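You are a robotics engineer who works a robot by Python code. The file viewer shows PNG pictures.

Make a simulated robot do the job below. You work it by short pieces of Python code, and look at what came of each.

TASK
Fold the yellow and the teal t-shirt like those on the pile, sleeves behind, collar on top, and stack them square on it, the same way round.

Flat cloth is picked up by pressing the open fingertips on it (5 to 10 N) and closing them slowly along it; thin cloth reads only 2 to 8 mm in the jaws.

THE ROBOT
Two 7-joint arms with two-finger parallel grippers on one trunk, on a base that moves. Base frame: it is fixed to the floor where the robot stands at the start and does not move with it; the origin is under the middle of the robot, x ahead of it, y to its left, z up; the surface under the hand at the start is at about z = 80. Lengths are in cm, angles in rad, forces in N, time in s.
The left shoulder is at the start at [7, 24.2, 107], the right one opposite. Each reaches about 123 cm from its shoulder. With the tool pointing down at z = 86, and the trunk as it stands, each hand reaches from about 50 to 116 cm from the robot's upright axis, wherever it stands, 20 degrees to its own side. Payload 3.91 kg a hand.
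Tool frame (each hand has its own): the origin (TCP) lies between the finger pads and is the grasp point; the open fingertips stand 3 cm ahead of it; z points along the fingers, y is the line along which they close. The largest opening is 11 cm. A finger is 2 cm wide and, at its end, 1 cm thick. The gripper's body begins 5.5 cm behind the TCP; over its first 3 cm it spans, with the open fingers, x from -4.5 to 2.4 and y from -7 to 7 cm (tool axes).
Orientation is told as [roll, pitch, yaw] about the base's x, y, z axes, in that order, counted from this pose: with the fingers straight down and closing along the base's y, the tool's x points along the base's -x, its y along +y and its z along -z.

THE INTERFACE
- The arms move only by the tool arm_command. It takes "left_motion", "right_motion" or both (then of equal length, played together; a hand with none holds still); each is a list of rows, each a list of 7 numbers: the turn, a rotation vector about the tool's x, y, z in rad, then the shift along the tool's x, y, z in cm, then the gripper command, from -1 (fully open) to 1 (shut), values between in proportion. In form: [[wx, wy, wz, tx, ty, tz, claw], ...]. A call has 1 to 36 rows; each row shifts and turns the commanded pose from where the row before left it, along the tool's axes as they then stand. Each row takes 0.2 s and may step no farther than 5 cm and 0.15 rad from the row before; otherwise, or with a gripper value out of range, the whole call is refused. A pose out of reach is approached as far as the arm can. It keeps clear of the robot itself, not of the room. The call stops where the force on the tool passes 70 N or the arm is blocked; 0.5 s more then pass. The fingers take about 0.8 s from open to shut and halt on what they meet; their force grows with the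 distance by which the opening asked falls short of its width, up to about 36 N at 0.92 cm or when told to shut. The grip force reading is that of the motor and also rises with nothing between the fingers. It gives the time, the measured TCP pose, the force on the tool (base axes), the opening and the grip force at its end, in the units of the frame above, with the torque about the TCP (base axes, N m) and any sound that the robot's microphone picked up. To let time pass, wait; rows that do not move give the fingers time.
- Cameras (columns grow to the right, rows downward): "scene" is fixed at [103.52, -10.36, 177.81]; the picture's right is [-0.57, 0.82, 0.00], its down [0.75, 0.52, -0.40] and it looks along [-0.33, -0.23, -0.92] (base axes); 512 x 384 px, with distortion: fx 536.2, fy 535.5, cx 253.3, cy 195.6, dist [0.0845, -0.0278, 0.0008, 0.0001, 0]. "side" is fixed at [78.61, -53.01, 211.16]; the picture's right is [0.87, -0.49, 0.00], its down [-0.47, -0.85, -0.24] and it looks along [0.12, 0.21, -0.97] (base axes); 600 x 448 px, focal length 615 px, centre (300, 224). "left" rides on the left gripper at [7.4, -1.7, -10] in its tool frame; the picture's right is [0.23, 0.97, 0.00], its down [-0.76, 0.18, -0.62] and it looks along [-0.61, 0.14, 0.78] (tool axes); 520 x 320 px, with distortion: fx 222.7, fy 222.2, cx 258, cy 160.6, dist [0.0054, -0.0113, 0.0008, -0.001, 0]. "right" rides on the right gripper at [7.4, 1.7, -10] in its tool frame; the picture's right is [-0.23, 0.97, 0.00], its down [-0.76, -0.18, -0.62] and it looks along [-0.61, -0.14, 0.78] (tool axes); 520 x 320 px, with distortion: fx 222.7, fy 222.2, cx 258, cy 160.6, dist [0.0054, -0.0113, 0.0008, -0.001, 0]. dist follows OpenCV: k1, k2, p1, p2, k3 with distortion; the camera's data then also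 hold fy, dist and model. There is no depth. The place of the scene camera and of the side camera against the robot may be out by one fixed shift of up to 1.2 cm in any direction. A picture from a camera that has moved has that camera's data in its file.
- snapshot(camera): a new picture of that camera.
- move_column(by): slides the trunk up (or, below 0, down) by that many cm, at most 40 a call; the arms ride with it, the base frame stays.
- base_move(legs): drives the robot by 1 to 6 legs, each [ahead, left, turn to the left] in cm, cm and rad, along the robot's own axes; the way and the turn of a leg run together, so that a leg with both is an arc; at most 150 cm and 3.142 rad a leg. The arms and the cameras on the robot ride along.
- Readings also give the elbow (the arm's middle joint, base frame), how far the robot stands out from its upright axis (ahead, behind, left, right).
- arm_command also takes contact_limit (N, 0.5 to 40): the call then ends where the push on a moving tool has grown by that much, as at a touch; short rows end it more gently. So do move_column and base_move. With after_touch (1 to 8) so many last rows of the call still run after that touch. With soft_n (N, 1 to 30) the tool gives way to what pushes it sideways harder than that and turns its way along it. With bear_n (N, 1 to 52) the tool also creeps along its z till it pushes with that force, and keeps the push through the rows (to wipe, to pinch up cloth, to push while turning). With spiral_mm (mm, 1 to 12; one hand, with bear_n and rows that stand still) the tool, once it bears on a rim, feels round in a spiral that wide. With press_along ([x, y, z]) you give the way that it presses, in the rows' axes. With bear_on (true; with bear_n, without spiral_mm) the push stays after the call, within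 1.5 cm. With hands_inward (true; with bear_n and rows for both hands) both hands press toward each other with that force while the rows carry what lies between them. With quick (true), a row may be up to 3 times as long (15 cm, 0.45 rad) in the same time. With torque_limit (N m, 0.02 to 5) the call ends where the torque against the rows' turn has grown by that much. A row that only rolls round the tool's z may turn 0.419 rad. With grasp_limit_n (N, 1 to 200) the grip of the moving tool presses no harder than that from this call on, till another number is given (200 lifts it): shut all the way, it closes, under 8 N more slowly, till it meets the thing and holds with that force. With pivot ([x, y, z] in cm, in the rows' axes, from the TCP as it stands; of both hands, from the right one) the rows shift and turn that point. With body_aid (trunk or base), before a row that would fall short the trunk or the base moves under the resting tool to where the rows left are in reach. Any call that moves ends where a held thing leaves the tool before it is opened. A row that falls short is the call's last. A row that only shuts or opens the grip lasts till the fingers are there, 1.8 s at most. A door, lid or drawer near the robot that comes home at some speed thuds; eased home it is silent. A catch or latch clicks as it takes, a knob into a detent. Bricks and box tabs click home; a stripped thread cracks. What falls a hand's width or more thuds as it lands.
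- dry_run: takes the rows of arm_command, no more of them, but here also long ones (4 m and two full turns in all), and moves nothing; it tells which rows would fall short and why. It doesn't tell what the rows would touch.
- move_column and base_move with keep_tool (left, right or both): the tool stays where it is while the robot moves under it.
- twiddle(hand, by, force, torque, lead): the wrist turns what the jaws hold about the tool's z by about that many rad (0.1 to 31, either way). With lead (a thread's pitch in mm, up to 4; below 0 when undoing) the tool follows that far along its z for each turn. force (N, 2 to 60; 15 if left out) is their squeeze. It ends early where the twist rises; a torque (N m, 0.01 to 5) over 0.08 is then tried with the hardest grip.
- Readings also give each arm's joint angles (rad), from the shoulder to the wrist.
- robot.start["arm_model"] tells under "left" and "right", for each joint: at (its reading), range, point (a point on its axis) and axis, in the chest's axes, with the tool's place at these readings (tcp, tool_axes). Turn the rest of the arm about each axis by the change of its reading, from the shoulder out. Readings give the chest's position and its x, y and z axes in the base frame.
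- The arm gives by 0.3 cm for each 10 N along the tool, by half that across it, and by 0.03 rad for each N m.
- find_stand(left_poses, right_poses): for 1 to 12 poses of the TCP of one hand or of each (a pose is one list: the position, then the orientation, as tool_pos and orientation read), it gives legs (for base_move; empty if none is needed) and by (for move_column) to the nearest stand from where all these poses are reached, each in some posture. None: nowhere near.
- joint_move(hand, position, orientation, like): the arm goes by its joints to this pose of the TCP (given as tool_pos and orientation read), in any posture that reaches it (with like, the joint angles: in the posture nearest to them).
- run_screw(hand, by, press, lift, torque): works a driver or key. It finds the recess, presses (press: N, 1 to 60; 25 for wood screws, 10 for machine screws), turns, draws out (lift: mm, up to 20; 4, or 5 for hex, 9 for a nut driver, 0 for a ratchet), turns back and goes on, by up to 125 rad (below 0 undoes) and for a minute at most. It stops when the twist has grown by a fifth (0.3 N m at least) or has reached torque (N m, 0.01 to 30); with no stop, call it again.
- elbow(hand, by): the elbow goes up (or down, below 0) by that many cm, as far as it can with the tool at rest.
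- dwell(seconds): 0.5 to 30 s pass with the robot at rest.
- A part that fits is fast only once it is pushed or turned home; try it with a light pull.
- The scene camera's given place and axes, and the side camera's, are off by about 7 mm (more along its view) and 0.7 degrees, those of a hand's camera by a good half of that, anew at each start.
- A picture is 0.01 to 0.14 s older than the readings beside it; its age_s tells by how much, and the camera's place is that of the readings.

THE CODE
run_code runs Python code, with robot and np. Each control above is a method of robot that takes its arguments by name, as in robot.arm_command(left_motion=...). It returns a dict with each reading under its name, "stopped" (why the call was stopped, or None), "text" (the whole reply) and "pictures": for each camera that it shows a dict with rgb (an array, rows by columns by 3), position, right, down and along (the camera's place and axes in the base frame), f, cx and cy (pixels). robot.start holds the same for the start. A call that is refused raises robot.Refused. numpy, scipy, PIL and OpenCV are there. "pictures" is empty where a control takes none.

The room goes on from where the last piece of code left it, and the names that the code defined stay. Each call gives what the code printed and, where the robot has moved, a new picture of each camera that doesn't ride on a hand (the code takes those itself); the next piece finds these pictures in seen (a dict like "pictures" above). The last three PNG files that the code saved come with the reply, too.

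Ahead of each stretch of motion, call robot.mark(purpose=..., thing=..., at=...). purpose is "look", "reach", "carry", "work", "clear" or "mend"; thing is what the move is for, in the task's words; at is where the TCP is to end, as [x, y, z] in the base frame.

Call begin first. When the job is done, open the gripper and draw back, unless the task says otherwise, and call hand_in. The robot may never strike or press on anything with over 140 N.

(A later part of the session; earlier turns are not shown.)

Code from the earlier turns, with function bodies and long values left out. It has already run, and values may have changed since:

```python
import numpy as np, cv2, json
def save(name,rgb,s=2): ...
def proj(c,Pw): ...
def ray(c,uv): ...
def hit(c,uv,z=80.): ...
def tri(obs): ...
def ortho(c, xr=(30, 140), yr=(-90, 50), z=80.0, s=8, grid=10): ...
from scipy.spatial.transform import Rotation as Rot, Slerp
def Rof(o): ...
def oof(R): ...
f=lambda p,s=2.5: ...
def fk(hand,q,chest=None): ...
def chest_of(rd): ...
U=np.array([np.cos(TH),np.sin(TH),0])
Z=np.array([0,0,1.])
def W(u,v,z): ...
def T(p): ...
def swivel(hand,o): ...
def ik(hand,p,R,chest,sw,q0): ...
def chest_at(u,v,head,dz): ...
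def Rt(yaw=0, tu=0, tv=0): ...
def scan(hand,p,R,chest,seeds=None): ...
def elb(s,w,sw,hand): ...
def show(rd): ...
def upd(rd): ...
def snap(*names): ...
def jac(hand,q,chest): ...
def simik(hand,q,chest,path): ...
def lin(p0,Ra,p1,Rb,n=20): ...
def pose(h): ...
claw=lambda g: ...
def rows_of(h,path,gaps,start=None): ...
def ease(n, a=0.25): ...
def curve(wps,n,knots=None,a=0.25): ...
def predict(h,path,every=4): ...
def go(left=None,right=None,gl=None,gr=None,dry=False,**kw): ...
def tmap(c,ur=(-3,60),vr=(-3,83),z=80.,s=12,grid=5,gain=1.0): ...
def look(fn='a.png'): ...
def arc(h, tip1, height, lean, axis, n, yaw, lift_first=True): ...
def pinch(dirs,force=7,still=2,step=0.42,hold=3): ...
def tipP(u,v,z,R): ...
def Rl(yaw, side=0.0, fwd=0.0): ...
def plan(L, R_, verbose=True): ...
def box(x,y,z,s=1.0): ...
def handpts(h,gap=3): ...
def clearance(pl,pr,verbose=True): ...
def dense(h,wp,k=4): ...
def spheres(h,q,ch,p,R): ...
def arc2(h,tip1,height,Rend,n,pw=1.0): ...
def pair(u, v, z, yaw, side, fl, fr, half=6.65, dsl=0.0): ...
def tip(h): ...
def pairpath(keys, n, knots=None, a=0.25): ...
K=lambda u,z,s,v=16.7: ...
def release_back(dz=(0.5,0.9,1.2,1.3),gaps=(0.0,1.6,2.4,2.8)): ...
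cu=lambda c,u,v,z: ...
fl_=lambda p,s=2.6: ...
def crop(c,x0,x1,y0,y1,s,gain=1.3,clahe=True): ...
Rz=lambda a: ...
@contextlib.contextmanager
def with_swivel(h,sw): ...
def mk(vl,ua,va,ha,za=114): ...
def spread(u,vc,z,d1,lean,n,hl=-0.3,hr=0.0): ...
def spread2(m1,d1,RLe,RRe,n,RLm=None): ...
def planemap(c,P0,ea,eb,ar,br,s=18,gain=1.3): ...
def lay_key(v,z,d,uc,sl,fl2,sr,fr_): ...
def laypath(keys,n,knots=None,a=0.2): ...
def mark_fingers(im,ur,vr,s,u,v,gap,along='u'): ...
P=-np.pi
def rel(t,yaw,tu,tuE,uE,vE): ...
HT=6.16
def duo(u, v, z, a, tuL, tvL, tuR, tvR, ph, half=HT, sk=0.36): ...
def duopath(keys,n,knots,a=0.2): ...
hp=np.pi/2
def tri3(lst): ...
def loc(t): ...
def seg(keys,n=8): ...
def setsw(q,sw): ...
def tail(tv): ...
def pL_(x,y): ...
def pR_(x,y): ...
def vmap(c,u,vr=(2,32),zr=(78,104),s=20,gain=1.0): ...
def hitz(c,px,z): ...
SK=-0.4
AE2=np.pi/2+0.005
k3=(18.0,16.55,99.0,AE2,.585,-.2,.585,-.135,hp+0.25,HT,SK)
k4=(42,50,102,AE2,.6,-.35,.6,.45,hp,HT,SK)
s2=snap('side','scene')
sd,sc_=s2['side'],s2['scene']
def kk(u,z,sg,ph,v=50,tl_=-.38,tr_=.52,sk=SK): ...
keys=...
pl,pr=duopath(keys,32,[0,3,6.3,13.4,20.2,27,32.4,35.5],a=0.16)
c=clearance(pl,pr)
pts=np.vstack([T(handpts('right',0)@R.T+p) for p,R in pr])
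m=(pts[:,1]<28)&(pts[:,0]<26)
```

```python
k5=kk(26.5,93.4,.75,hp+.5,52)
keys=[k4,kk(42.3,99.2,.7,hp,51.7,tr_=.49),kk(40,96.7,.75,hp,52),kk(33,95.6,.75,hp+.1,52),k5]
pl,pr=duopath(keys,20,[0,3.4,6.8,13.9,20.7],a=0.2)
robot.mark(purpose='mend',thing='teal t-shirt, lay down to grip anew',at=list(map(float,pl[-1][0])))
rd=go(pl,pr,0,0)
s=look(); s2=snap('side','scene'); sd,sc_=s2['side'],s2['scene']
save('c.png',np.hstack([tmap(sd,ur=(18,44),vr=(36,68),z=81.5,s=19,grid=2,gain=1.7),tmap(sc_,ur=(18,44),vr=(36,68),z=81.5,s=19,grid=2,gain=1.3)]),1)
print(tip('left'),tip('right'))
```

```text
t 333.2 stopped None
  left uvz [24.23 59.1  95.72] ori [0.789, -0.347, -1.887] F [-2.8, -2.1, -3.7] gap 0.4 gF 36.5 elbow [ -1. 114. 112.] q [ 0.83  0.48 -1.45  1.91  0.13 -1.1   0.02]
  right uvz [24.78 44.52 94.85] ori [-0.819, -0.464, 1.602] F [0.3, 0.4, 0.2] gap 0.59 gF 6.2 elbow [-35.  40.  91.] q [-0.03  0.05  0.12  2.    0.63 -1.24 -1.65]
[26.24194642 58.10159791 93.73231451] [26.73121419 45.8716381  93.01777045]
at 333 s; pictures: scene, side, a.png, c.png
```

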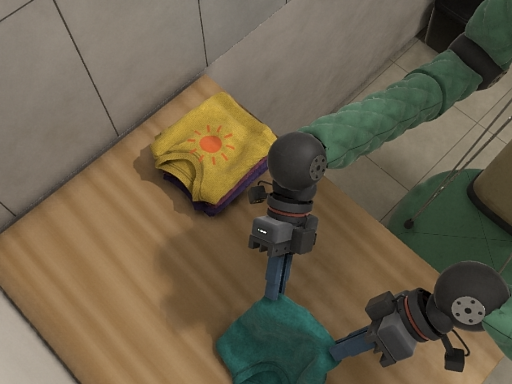

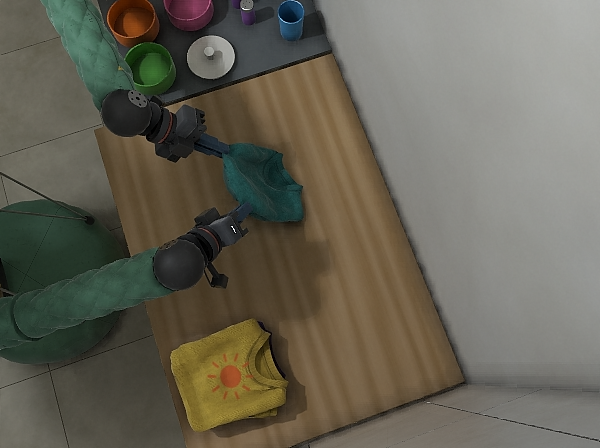

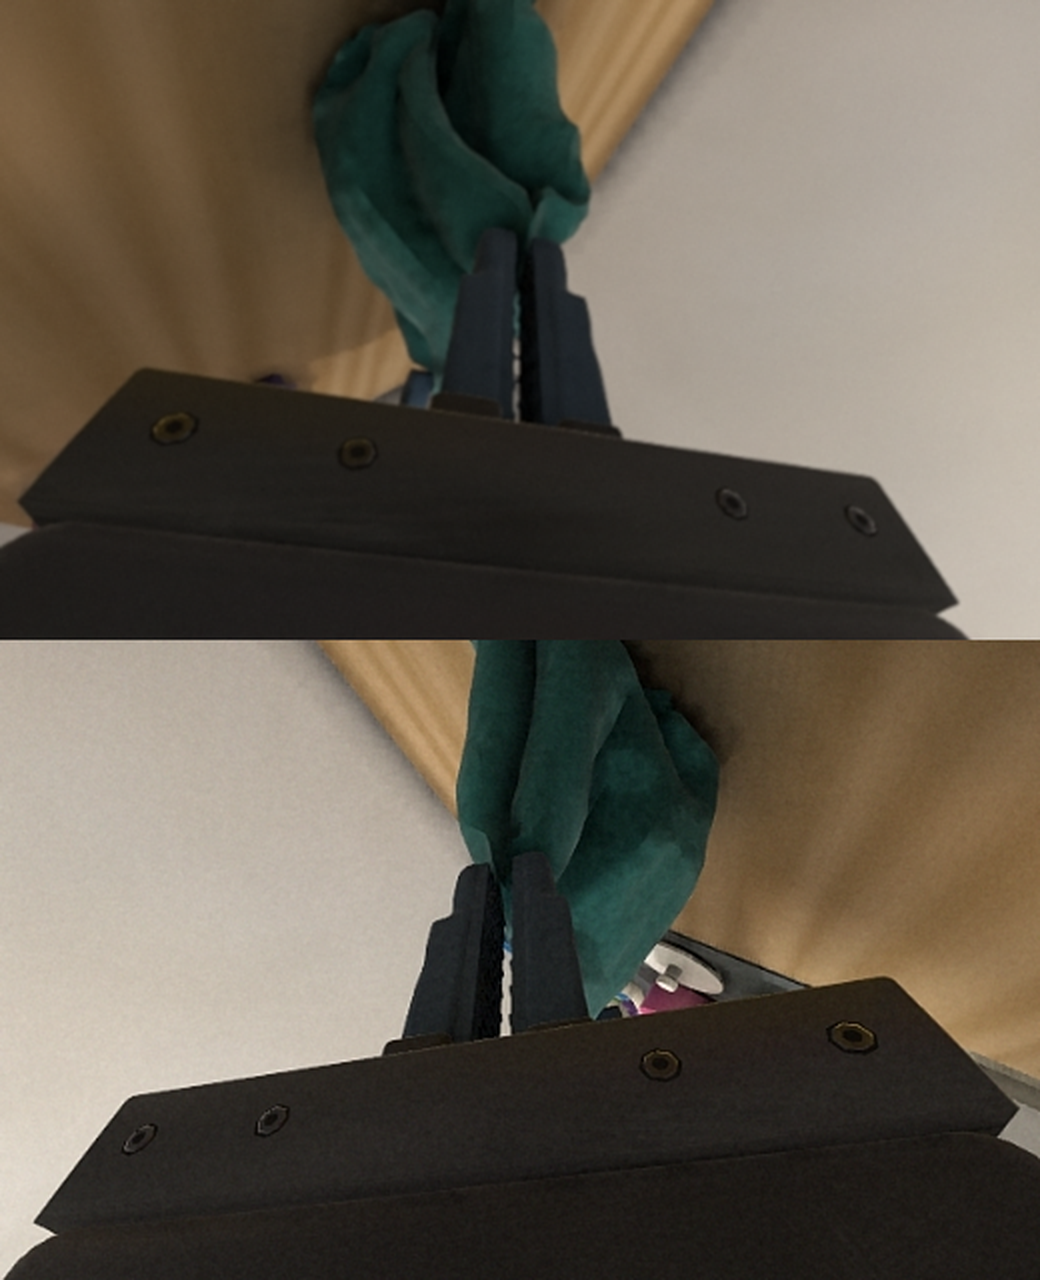

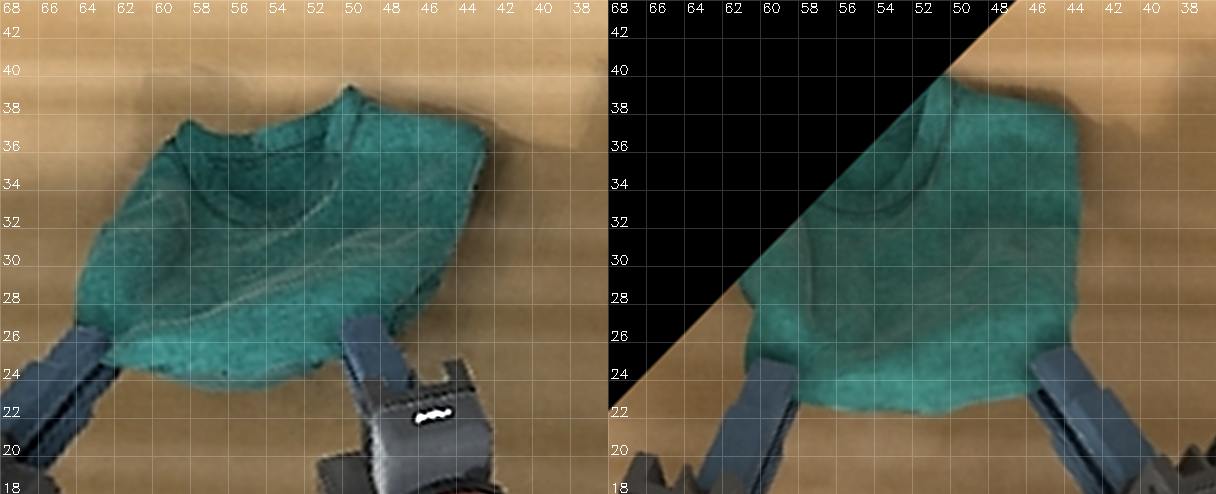

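```python
k6=kk(16.2,82.7,.6,np.pi,52,-.36,.45,-0.15)
keys=[k5,kk(21,89.5,.72,hp+.95,52,-.37,.5,-.3),kk(17.6,85.4,.65,hp+1.3,52,-.36,.47,-.2),k6]
pl,pr=duopath(keys,16,[0,6.7,12.1,15.2],a=0.25)
robot.mark(purpose='mend',thing='teal t-shirt, lay down to grip anew',at=list(map(float,pl[-1][0])))
rd=go(pl,pr,0,0)
s=look(); s2=snap('side','scene'); sd,sc_=s2['side'],s2['scene']
save('c.png',np.hstack([tmap(sd,ur=(10,40),vr=(38,66),z=81.5,s=22,grid=2,gain=1.7),tmap(sc_,ur=(10,40),vr=(38,66),z=81.5,s=22,grid=2,gain=1.3)]),1)
print(tip('left'),tip('right'))
```

```text
t 337.6 stopped None
  left uvz [14.41 59.17 85.04] ori [0.625, -0.34, -1.857] F [-2.3, -1.7, -2.8] gap 0.4 gF 36.1 elbow [ -6. 114. 107.] q [ 0.7   0.48 -1.52  1.9   0.11 -1.08  0.05]
  right uvz [14.69 44.6  84.94] ori [-0.646, -0.414, 1.538] F [0.2, 0.4, 0.1] gap 0.59 gF 6.4 elbow [-46.  40.  91.] q [-0.22  0.05  0.1   2.01  0.56 -1.22 -1.68]
[16.06978996 58.1729531  82.74638221] [16.33760206 45.81909037 82.74687914]
at 338 s; pictures: scene, side, a.png, c.png
```

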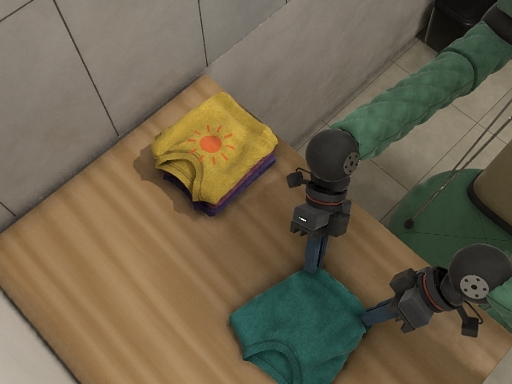

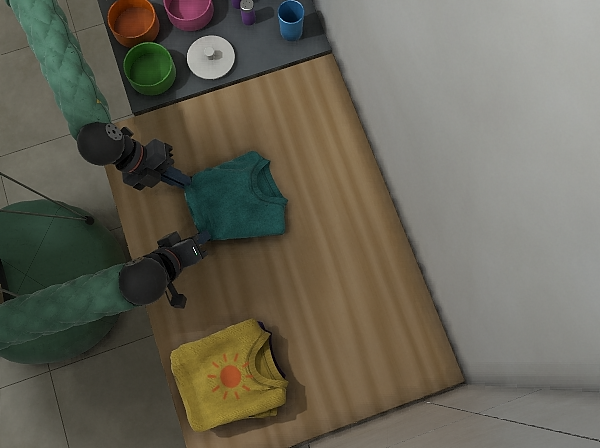

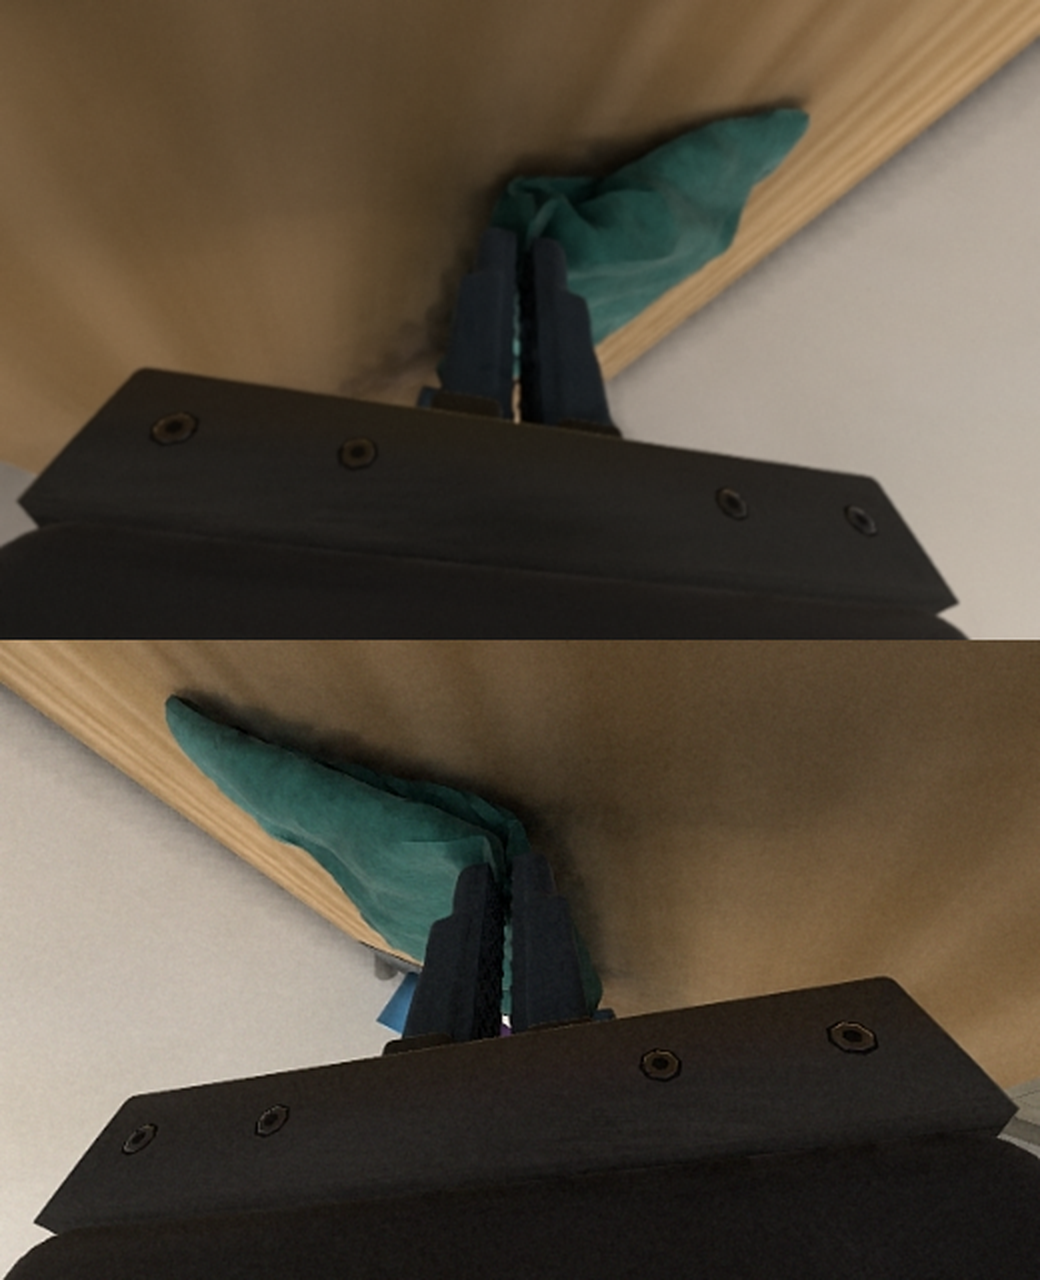

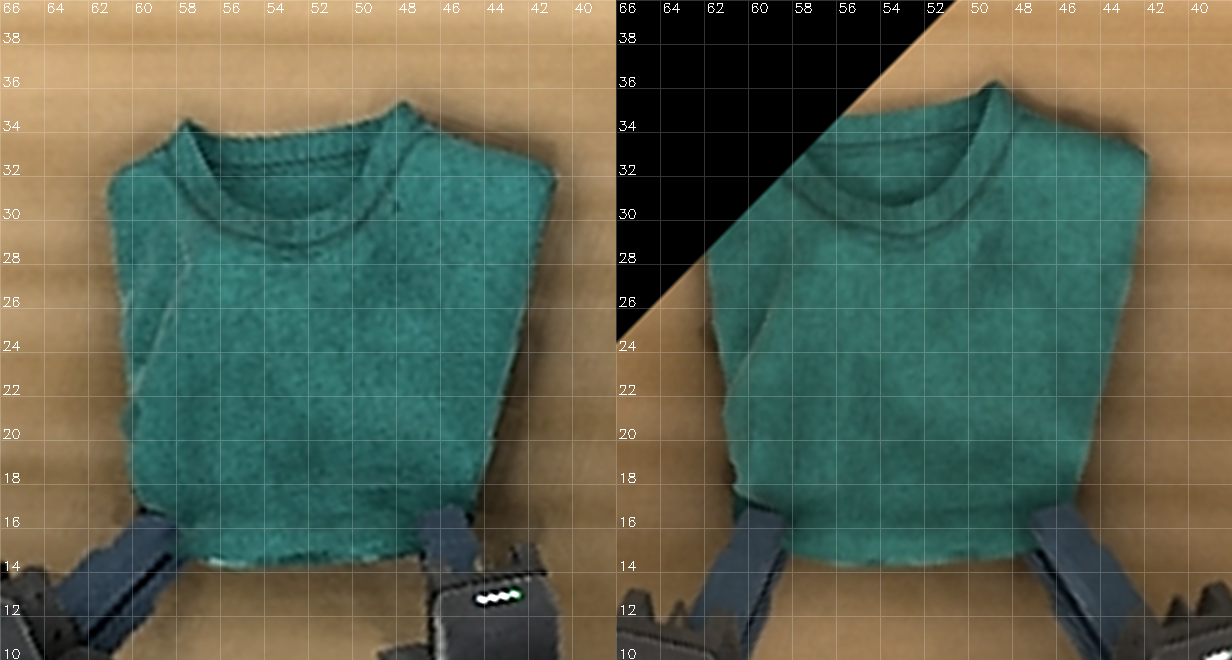

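```python
def k_(u,v,z,sg,ph,tl_,tr_,sk): return (u,v,z,np.pi/2,sg,tl_,sg,tr_,ph,HT,sk)
kA=k_(49.6,48,98.3,.72,hp,-.25,.25,.1)
keys=[k6,k_(18.8,51.8,88.5,.62,hp+1.1,-.35,.42,0),k_(25,51,95.3,.62,hp+.6,-.32,.36,.1),k_(33,50,100,.62,hp+.1,-.3,.3,.1),k_(43,48.6,101.3,.66,hp,-.27,.26,.1),k_(49,48,100.2,.7,hp,-.25,.25,.1),kA]
pl,pr=duopath(keys,28,[0,6.4,15.6,25,35,41.2,43.6],a=0.2)
ok=go(pl,pr,0,0,dry=True); c=clearance(pl,pr)
# later poses, for reach
Lw=[pl[-1],tipP(26,54,82.6,Rt(-hp,.6,-.15)),tipP(44.5,53,81,Rt(-hp,0,-.12)),tipP(26,53,97,Rt(-hp,.4,-.12)),tipP(7,53,82,Rt(-hp,.7,-.12)),tipP(39,54,81,Rt(-hp,0,-.1)),tipP(9,54,81,Rt(-hp,.15,-.15))]
Rw=[pr[-1],tipP(26,42,82.6,Rt(hp,.6,.2)),tipP(44.5,43,81,Rt(hp,0,.12)),tipP(26,43,97,Rt(hp,.4,.12)),tipP(7,43,82,Rt(hp,.7,.12)),tipP(39,42,81,Rt(hp,0,.1)),tipP(9,42,81,Rt(hp,.2,-.15))]
plan(Lw,Rw)
```

```text
left rows 28 max step 2.1 0.013
left elbow end [  9. 102. 120.] min v 101.5 min z 107.4 q end [ 1.06  0.24 -1.39  1.36  0.48 -0.99 -0.28] margin [1.85 0.64 1.04 0.56 2.33 0.8  2.71] err 0.0
right rows 28 max step 2.1 0.012
right elbow end [-12.  38.  98.] min v 37.9 min z 90.8 q end [ 0.42  0.1   0.02  1.57  0.34 -1.28 -1.57] margin [0.94 0.45 2.47 0.43 2.31 0.48 1.33] err 0.0
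every row is in reach
clear: arms 6.2 (row 27), right wall 29.1 (row 24), back wall 6.9, above table 4.4
  left 1 [ 1.07  0.24 -1.41  1.36  0.49 -0.99 -0.27] [  9. 102. 120.] 0.0
  left 2 [ 0.84  0.3  -1.55  1.65  0.26 -1.22 -0.04] [  1. 105. 110.] 0.0
  left 3 [ 1.02 -0.01 -1.37  0.79  1.13 -1.24 -0.79] [  8.  88. 118.] 0.0
  left 4 [ 1.04  0.3  -1.49  1.78  0.68 -1.42 -0.1 ] [  7. 105. 119.] 0.0
  left 5 [ 0.79  0.29 -1.79  1.92  0.   -1.5   0.25] [ -1. 104. 107.] 0.0
  left 6 [ 1.03  0.1  -1.49  1.03  1.15 -1.24 -0.62] [  8.  94. 117.] 0.0
  left 7 [ 0.87  0.33 -1.65  1.83  0.7  -1.31  0.02] [  2. 106. 111.] 0.0
  right 1 [ 0.43  0.09  0.04  1.57  0.33 -1.28 -1.59] [-12.  39.  98.] 0.0
  right 2 [-0.04  0.09  0.04  1.87  0.29 -1.25 -1.59] [-36.  39.  91.] 0.0
  right 3 [ 0.56  0.08 -0.06  1.13  0.22 -1.68 -1.53] [ -6.  39. 101.] 0.0
  right 4 [ 0.15  0.11 -0.01  2.03  0.22 -1.77 -1.46] [-26.  38.  92.] 0.0
  right 5 [-0.44  0.09  0.01  2.18  0.18 -1.04 -1.55] [-57.  39.  95.] 0.0
  right 6 [ 0.44  0.1  -0.06  1.31  0.22 -1.75 -1.52] [-11.  38.  98.] 0.0
  right 7 [-0.18  0.18 -0.16  2.07 -0.04 -1.71 -1.37] [-43.  34.  92.] 0.0
every row is in reach
at 338 s; pictures: scene, side
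```

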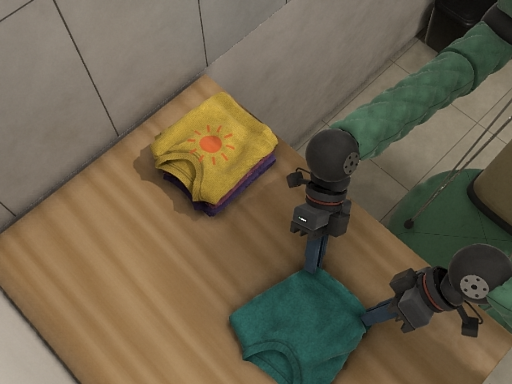

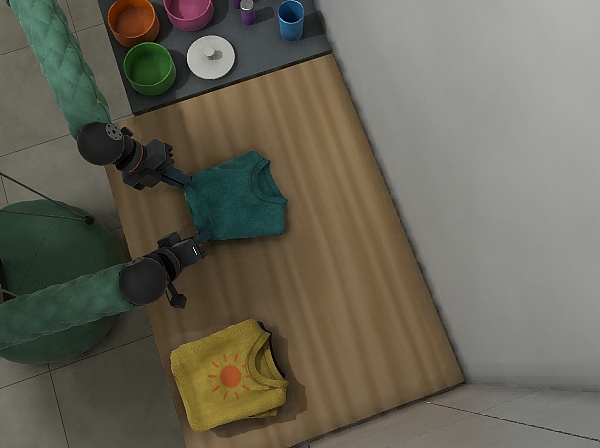

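```python
robot.mark(purpose='mend',thing='teal t-shirt, shift outward to redo the right sleeve',at=list(map(float,pl[-1][0])))
rd=go(pl,pr,0,0)
s=look()
print(tip('left'),tip('right'))
```

```text
t 344.1 stopped None
  left uvz [ 47.7   54.72 100.21] ori [0.728, -0.229, -1.839] F [-2.5, -1.6, -2.8] gap 0.4 gF 36.3 elbow [  9. 102. 120.] q [ 1.06  0.25 -1.4   1.39  0.47 -1.   -0.27]
  right uvz [ 47.76  41.06 100.47] ori [-0.731, -0.232, 1.48] F [0.0, 0.5, 0.0] gap 0.59 gF 6.5 elbow [-13.  38.  97.] q [ 0.42  0.1   0.03  1.59  0.35 -1.28 -1.57]
[49.64700425 54.04222573 98.02894521] [49.70910543 41.75381202 98.29631793]
at 344 s; pictures: scene, side, a.png
```

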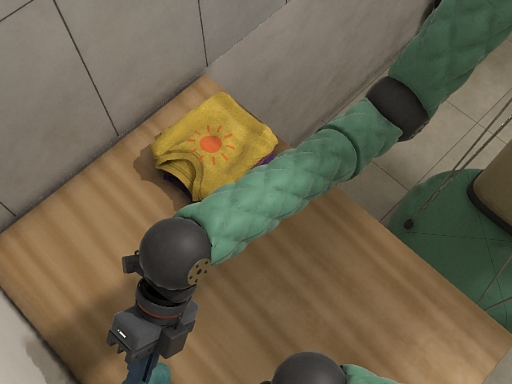

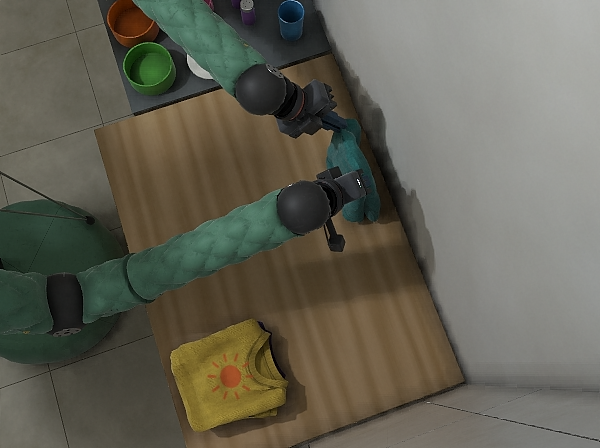

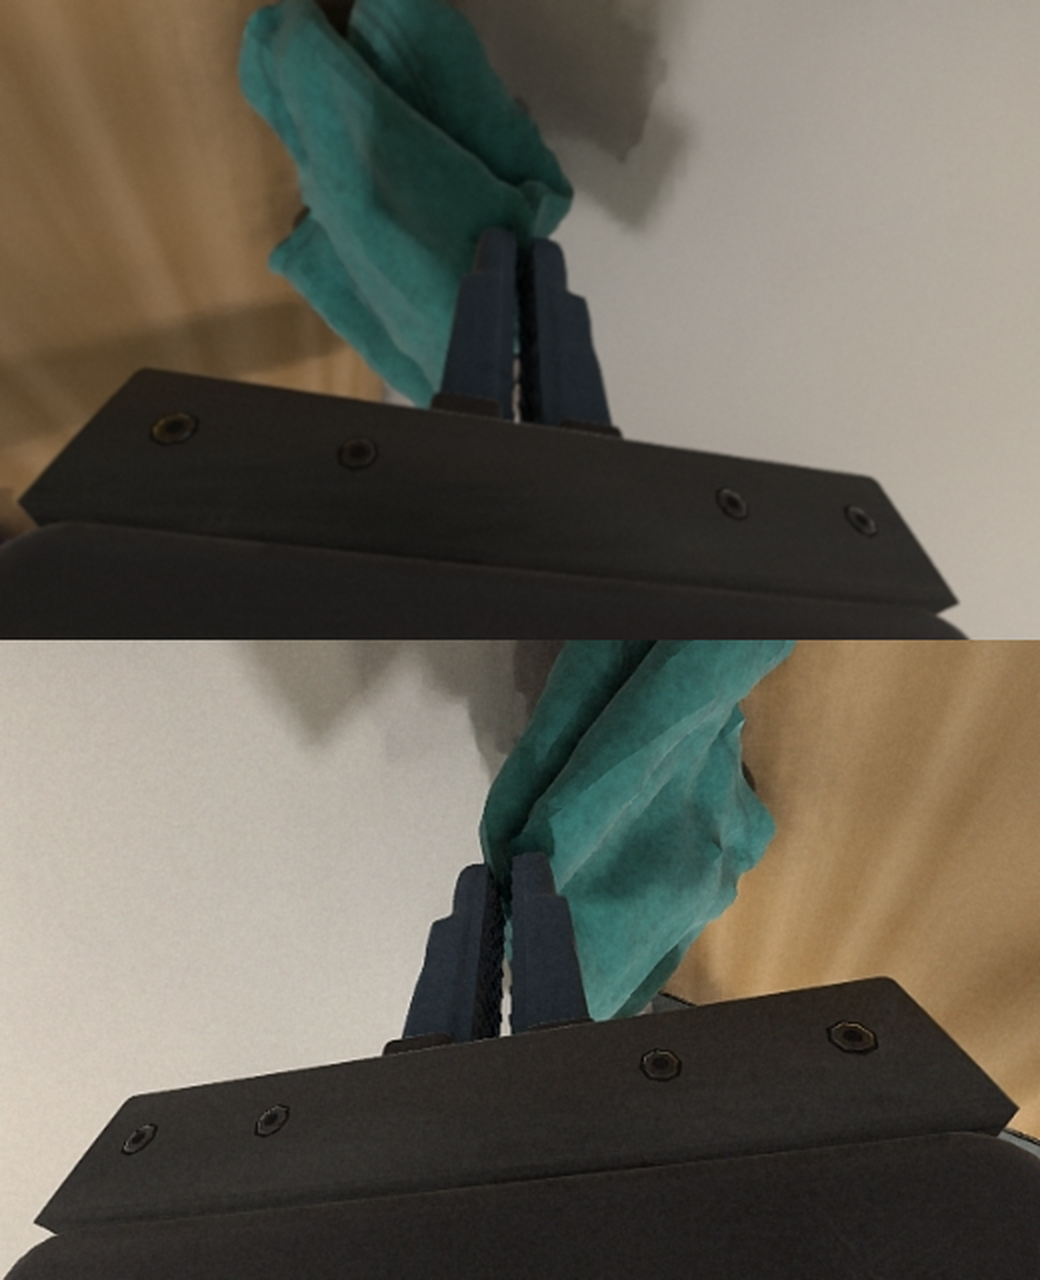

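```python
kB=k_(25.6,48,82.4,.6,np.pi,-.15,.2,0.1)
keys=[kA,k_(46.5,48,97.0,.78,hp,-.23,.25,.1),k_(41,48,96.0,.8,hp+.1,-.2,.25,.1),k_(35.5,48,93.6,.77,hp+.5,-.18,.23,.1),k_(30.3,48,89.5,.72,hp+.95,-.16,.22,.1),k_(27,48,85.3,.65,hp+1.3,-.15,.2,.1),kB]
pl,pr=duopath(keys,28,[0,3.4,9,15,21.6,27,30.2],a=0.18)
ok=go(pl,pr,0,0,dry=True); c=clearance(pl,pr)
if ok:
    robot.mark(purpose='mend',thing='teal t-shirt, shift outward to redo the right sleeve',at=list(map(float,pl[-1][0])))
    rd=go(pl,pr,0,0)
    s=look(); s2=snap('side','scene'); sd,sc_=s2['side'],s2['scene']
    save('c.png',np.hstack([tmap(sd,ur=(20,50),vr=(34,62),z=81.5,s=22,grid=2,gain=1.7),tmap(sc_,ur=(20,50),vr=(34,62),z=81.5,s=22,grid=2,gain=1.3)]),1)
    print(tip('left'),tip('right'))
```

```text
left rows 28 max step 1.26 0.021
left elbow end [  1. 105. 109.] min v 102.0 min z 109.3 q end [ 0.82  0.31 -1.53  1.68  0.25 -1.24 -0.05] margin [1.91 0.65 1.03 0.8  2.39 0.74 2.73] err 0.0
right rows 28 max step 1.27 0.019
right elbow end [-37.  38.  91.] min v 37.9 min z 91.0 q end [-0.06  0.1   0.04  1.9   0.3  -1.25 -1.57] margin [1.1  0.5  2.52 0.58 2.52 0.72 1.42] err 0.0
every row is in reach
clear: arms 5.4 (row 22), right wall 29.0 (row 0), back wall 7.0, above table 4.4
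t 350.8 stopped None
  left uvz [24.   54.63 84.87] ori [0.606, -0.141, -1.794] F [-2.1, -1.5, -1.8] gap 0.4 gF 36.0 elbow [  1. 105. 109.] q [ 0.82  0.31 -1.53  1.67  0.24 -1.23 -0.04]
  right uvz [23.84 41.32 84.8 ] ori [-0.609, -0.189, 1.45] F [-0.1, 0.1, 0.2] gap 0.59 gF 6.3 elbow [-37.  38.  91.] q [-0.05  0.1   0.04  1.89  0.3  -1.23 -1.58]
[25.68972031 54.20886324 82.42867192] [25.52426395 41.87832971 82.38315655]
at 352 s; pictures: scene, side, a.png, c.png
```

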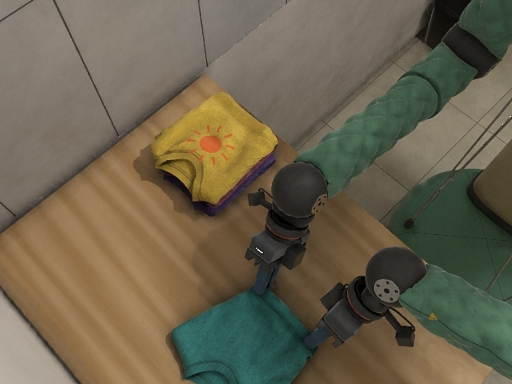

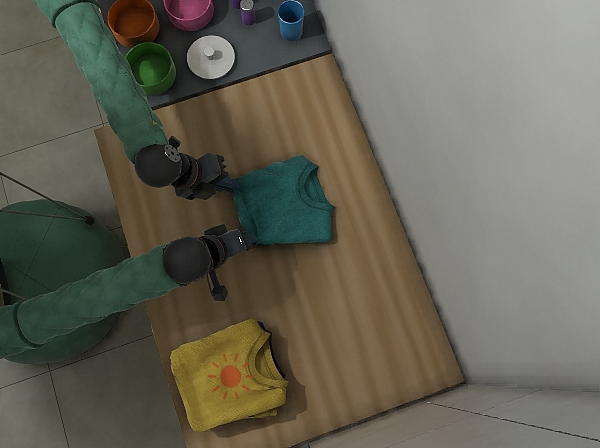

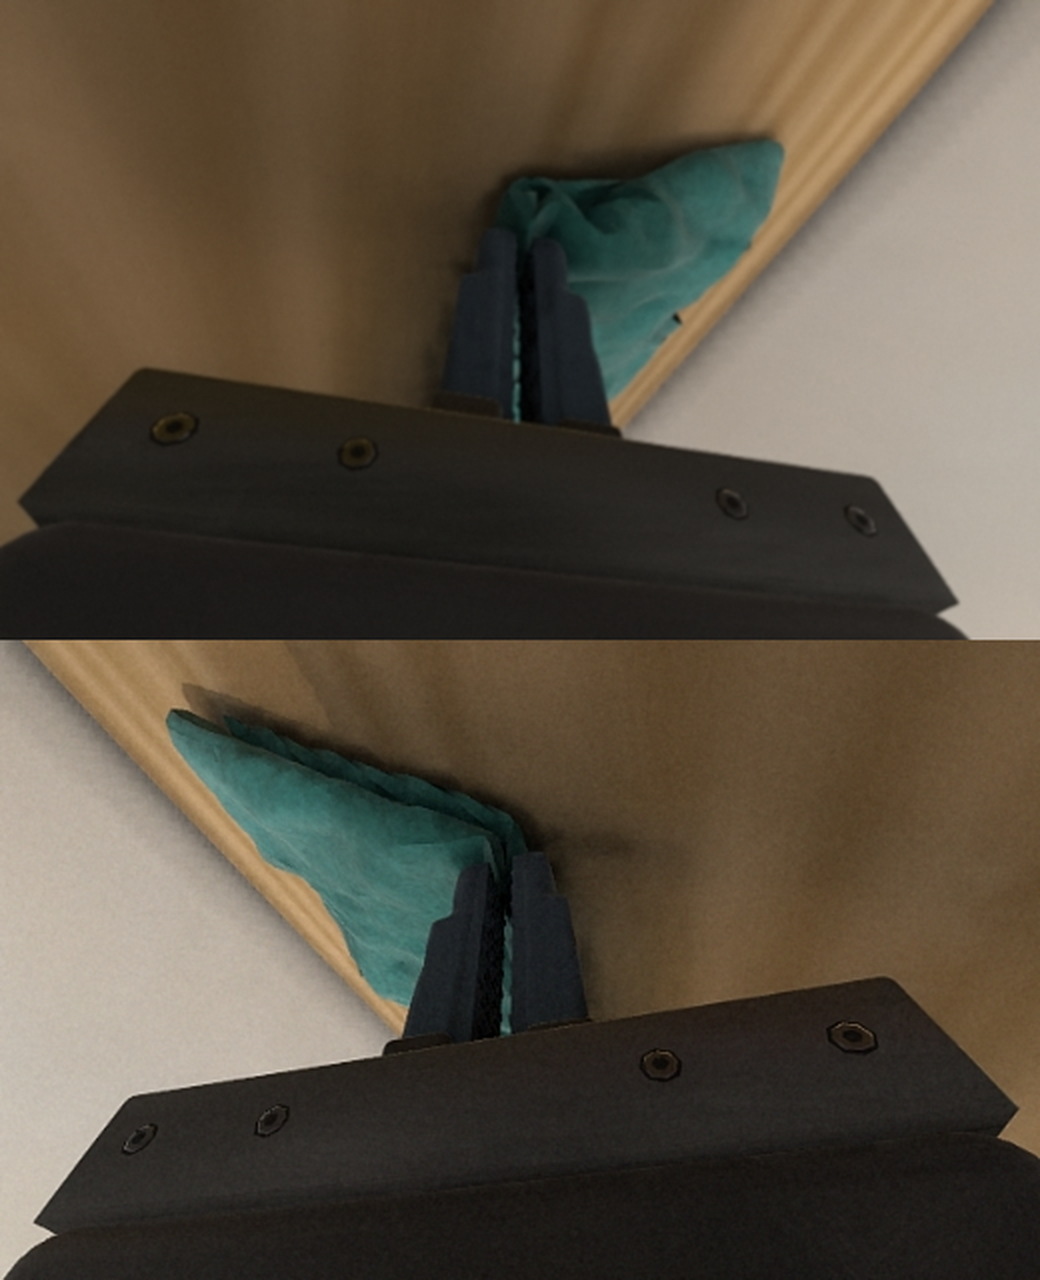

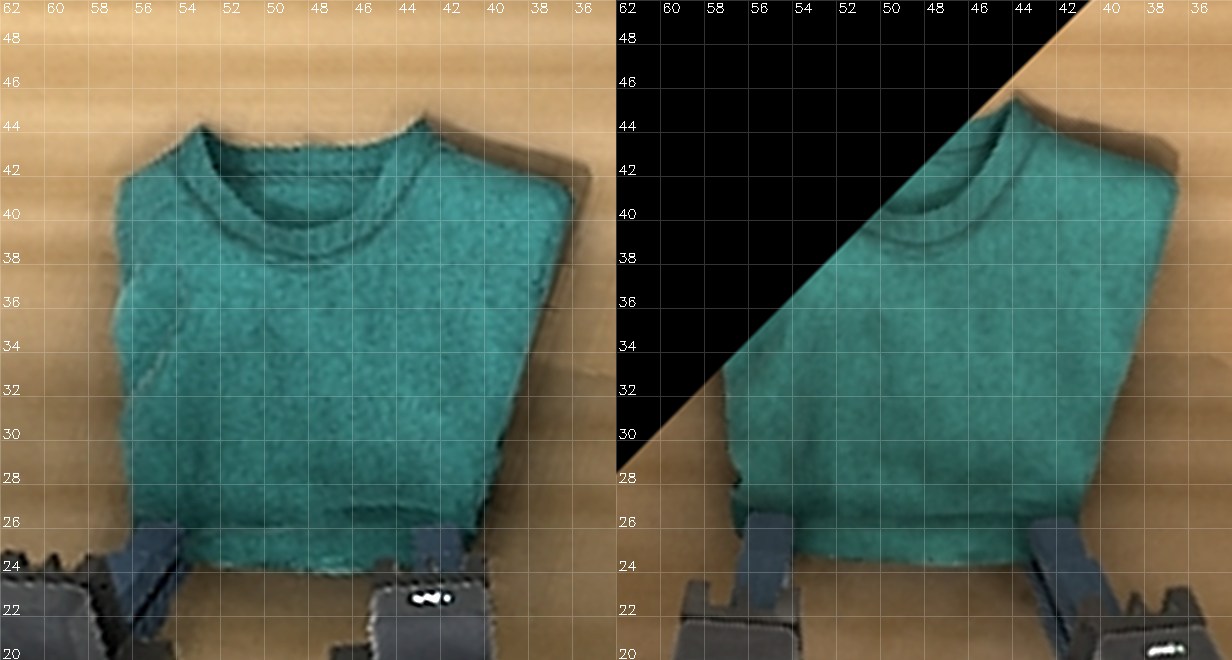

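```python
print('hem right corner',hitz(s['right'],(114,38),80.5).round(1),hitz(s['right'],(114,38),81).round(1))
RLc=Rt(-hp,-0.15,-0.14); RRc=Rt(hp,-0.15,0.14)
paths=[]
for h,vE,RE in(('left',52.9,RLc),('right',42.7,RRc)):
    p,R=pose(h); t=tip(h)
    a=[(p+z*Z,R) for z in (0.0,0.1,0.15)]; b=a[-1][0]
    Rm=Slerp([0,1],Rot.from_matrix([R,RE]))
    w=[(b,R),(b-2.4*U+1.0*Z,R),(b-2.8*U+4.2*Z,Rm(0.1).as_matrix()),tipP(32,(t[1]+vE)/2,88,Rm(0.55).as_matrix()),tipP(42.5,vE,87,Rm(0.97).as_matrix()),tipP(44.0,vE,85,RE)]
    paths.append(a+curve(w,21,knots=[0,3,6.5,15,23,26],a=0.18))
pl,pr=paths; g=np.r_[1.4,2.3,2.8,np.full(10,2.8),np.full(11,3.2)]
ok=go(pl,pr,g,g,dry=True); c=clearance(pl,pr)
if ok and c[:,0].min()>2.8:
    robot.mark(purpose='mend',thing='teal t-shirt, collar, to open the last fold',at=list(map(float,pl[-1][0])))
    rd=go(pl,pr,g,g)
    s=look(); s2=snap('side','scene'); sd,sc_=s2['side'],s2['scene']
    ur=(22,50); vr=(34,60); ims=[]
    for h in('left','right'):
        A=tmap(s[h],ur=ur,vr=vr,z=81.3,s=22,grid=2,gain=1.3); mark_fingers(A,ur,vr,22,44.0,52.9,3.2); mark_fingers(A,ur,vr,22,44.0,42.7,3.2); ims.append(A)
    save('c.png',np.hstack(ims),1)
```

```text
hem right corner [39.9 36.4 80.5] [38.7 36.2 81. ]
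left rows 24 max step 2.36 0.057
left elbow end [  9.  87. 119.] min v 86.9 min z 109.2 q end [ 1.04 -0.03 -1.29  0.75  1.21 -1.39 -0.85] margin [1.92 0.37 1.03 0.71 1.65 0.6  2.15] err 0.0
right rows 24 max step 2.35 0.057
right elbow end [ -3.  38. 104.] min v 36.8 min z 91.0 q end [ 0.62  0.1  -0.09  1.1   0.29 -1.86 -1.5 ] margin [1.07 0.5  2.48 0.52 2.56 0.11 1.43] err 0.0
every row is in reach
clear: arms 3.5 (row 23), right wall 29.7 (row 0), back wall 4.7, above table 4.6
t 359.6 stopped None
  left uvz [44.44 53.28 87.92] ori [-0.152, -0.143, -1.742] F [0.0, 0.2, -0.2] gap 3.19 gF 0.2 elbow [  9.  88. 118.] q [ 1.03 -0.01 -1.27  0.8   1.18 -1.4  -0.83]
  right uvz [44.43 42.34 87.87] ori [0.15, -0.136, 1.375] F [0.1, 0.2, 0.3] gap 3.19 gF 0.0 elbow [ -4.  38. 103.] q [ 0.61  0.1  -0.09  1.14  0.29 -1.87 -1.49]
at 360 s; pictures: scene, side, a.png, c.png
```

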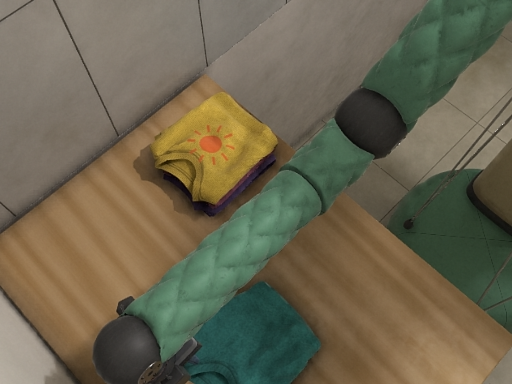

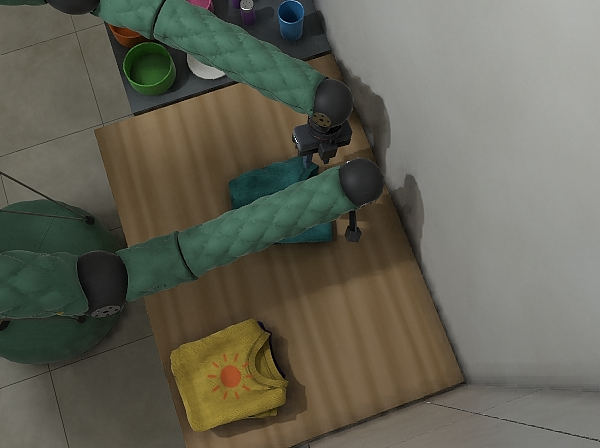

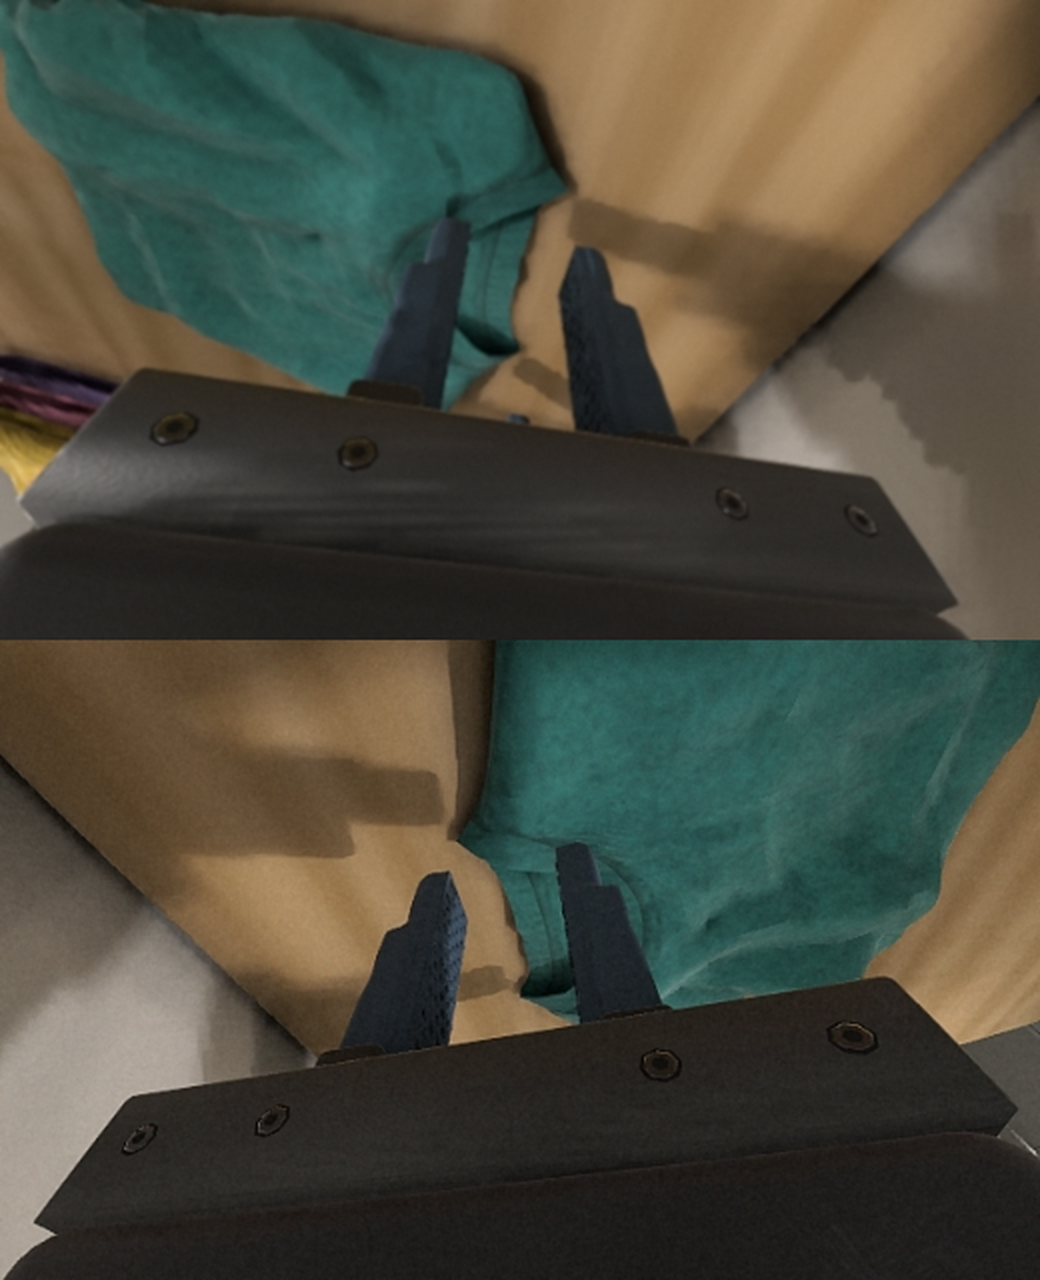

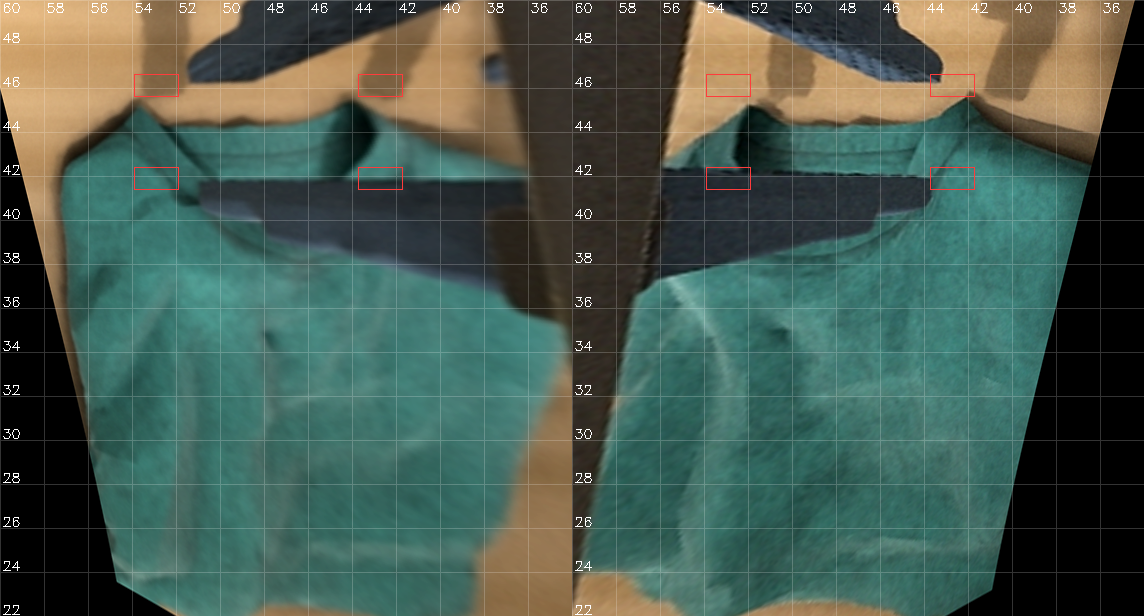

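```python
pl=curve([pose('left'),tipP(43.6,53.1,80.9,RLc)],7,a=0.35); pr=curve([pose('right'),tipP(43.6,42.7,80.9,RRc)],7,a=0.35)
robot.mark(purpose='mend',thing='teal t-shirt, pinch the collar',at=list(map(float,pl[-1][0]-1.4*U)))
rd=go(pl,pr,3.2,3.2)
s0=snap('left','right')
rd=pinch({'left':-1.4*U,'right':-1.4*U})
s=snap('left','right')
save('a.png',np.vstack([np.hstack([s0[h]['rgb'][:240,130:390],s[h]['rgb'][:240,130:390]]) for h in('left','right')]),2.3)
print(tip('left'),tip('right'))
```

```text
t 361.4 stopped None
  left uvz [44.1  53.54 83.83] ori [-0.152, -0.141, -1.742] F [0.1, 0.1, 0.1] gap 3.19 gF 0.1 elbow [  8.  87. 117.] q [ 1.   -0.04 -1.27  0.72  1.17 -1.35 -0.88]
  right uvz [44.05 42.25 83.86] ori [0.152, -0.138, 1.384] F [0.2, 0.2, 0.2] gap 3.19 gF 0.0 elbow [ -4.  38. 103.] q [ 0.6   0.11 -0.1   1.08  0.29 -1.8  -1.51]
t 368.7 stopped None
  left uvz [42.59 53.38 83.3 ] ori [-0.15, -0.136, -1.74] F [0.7, 0.3, 7.6] gap 0.33 gF 6.2 elbow [  8.  87. 116.] q [ 0.98 -0.02 -1.27  0.77  1.15 -1.36 -0.85]
  right uvz [42.56 42.37 83.31] ori [0.155, -0.136, 1.384] F [-0.2, -1.2, 7.3] gap 0.18 gF 36.2 elbow [ -6.  38. 102.] q [ 0.57  0.11 -0.1   1.11  0.29 -1.81 -1.51]
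[42.14801255 52.97061246 80.36107697] [42.10097308 42.77936287 80.37333458]
at 369 s; pictures: scene, side, a.png
```

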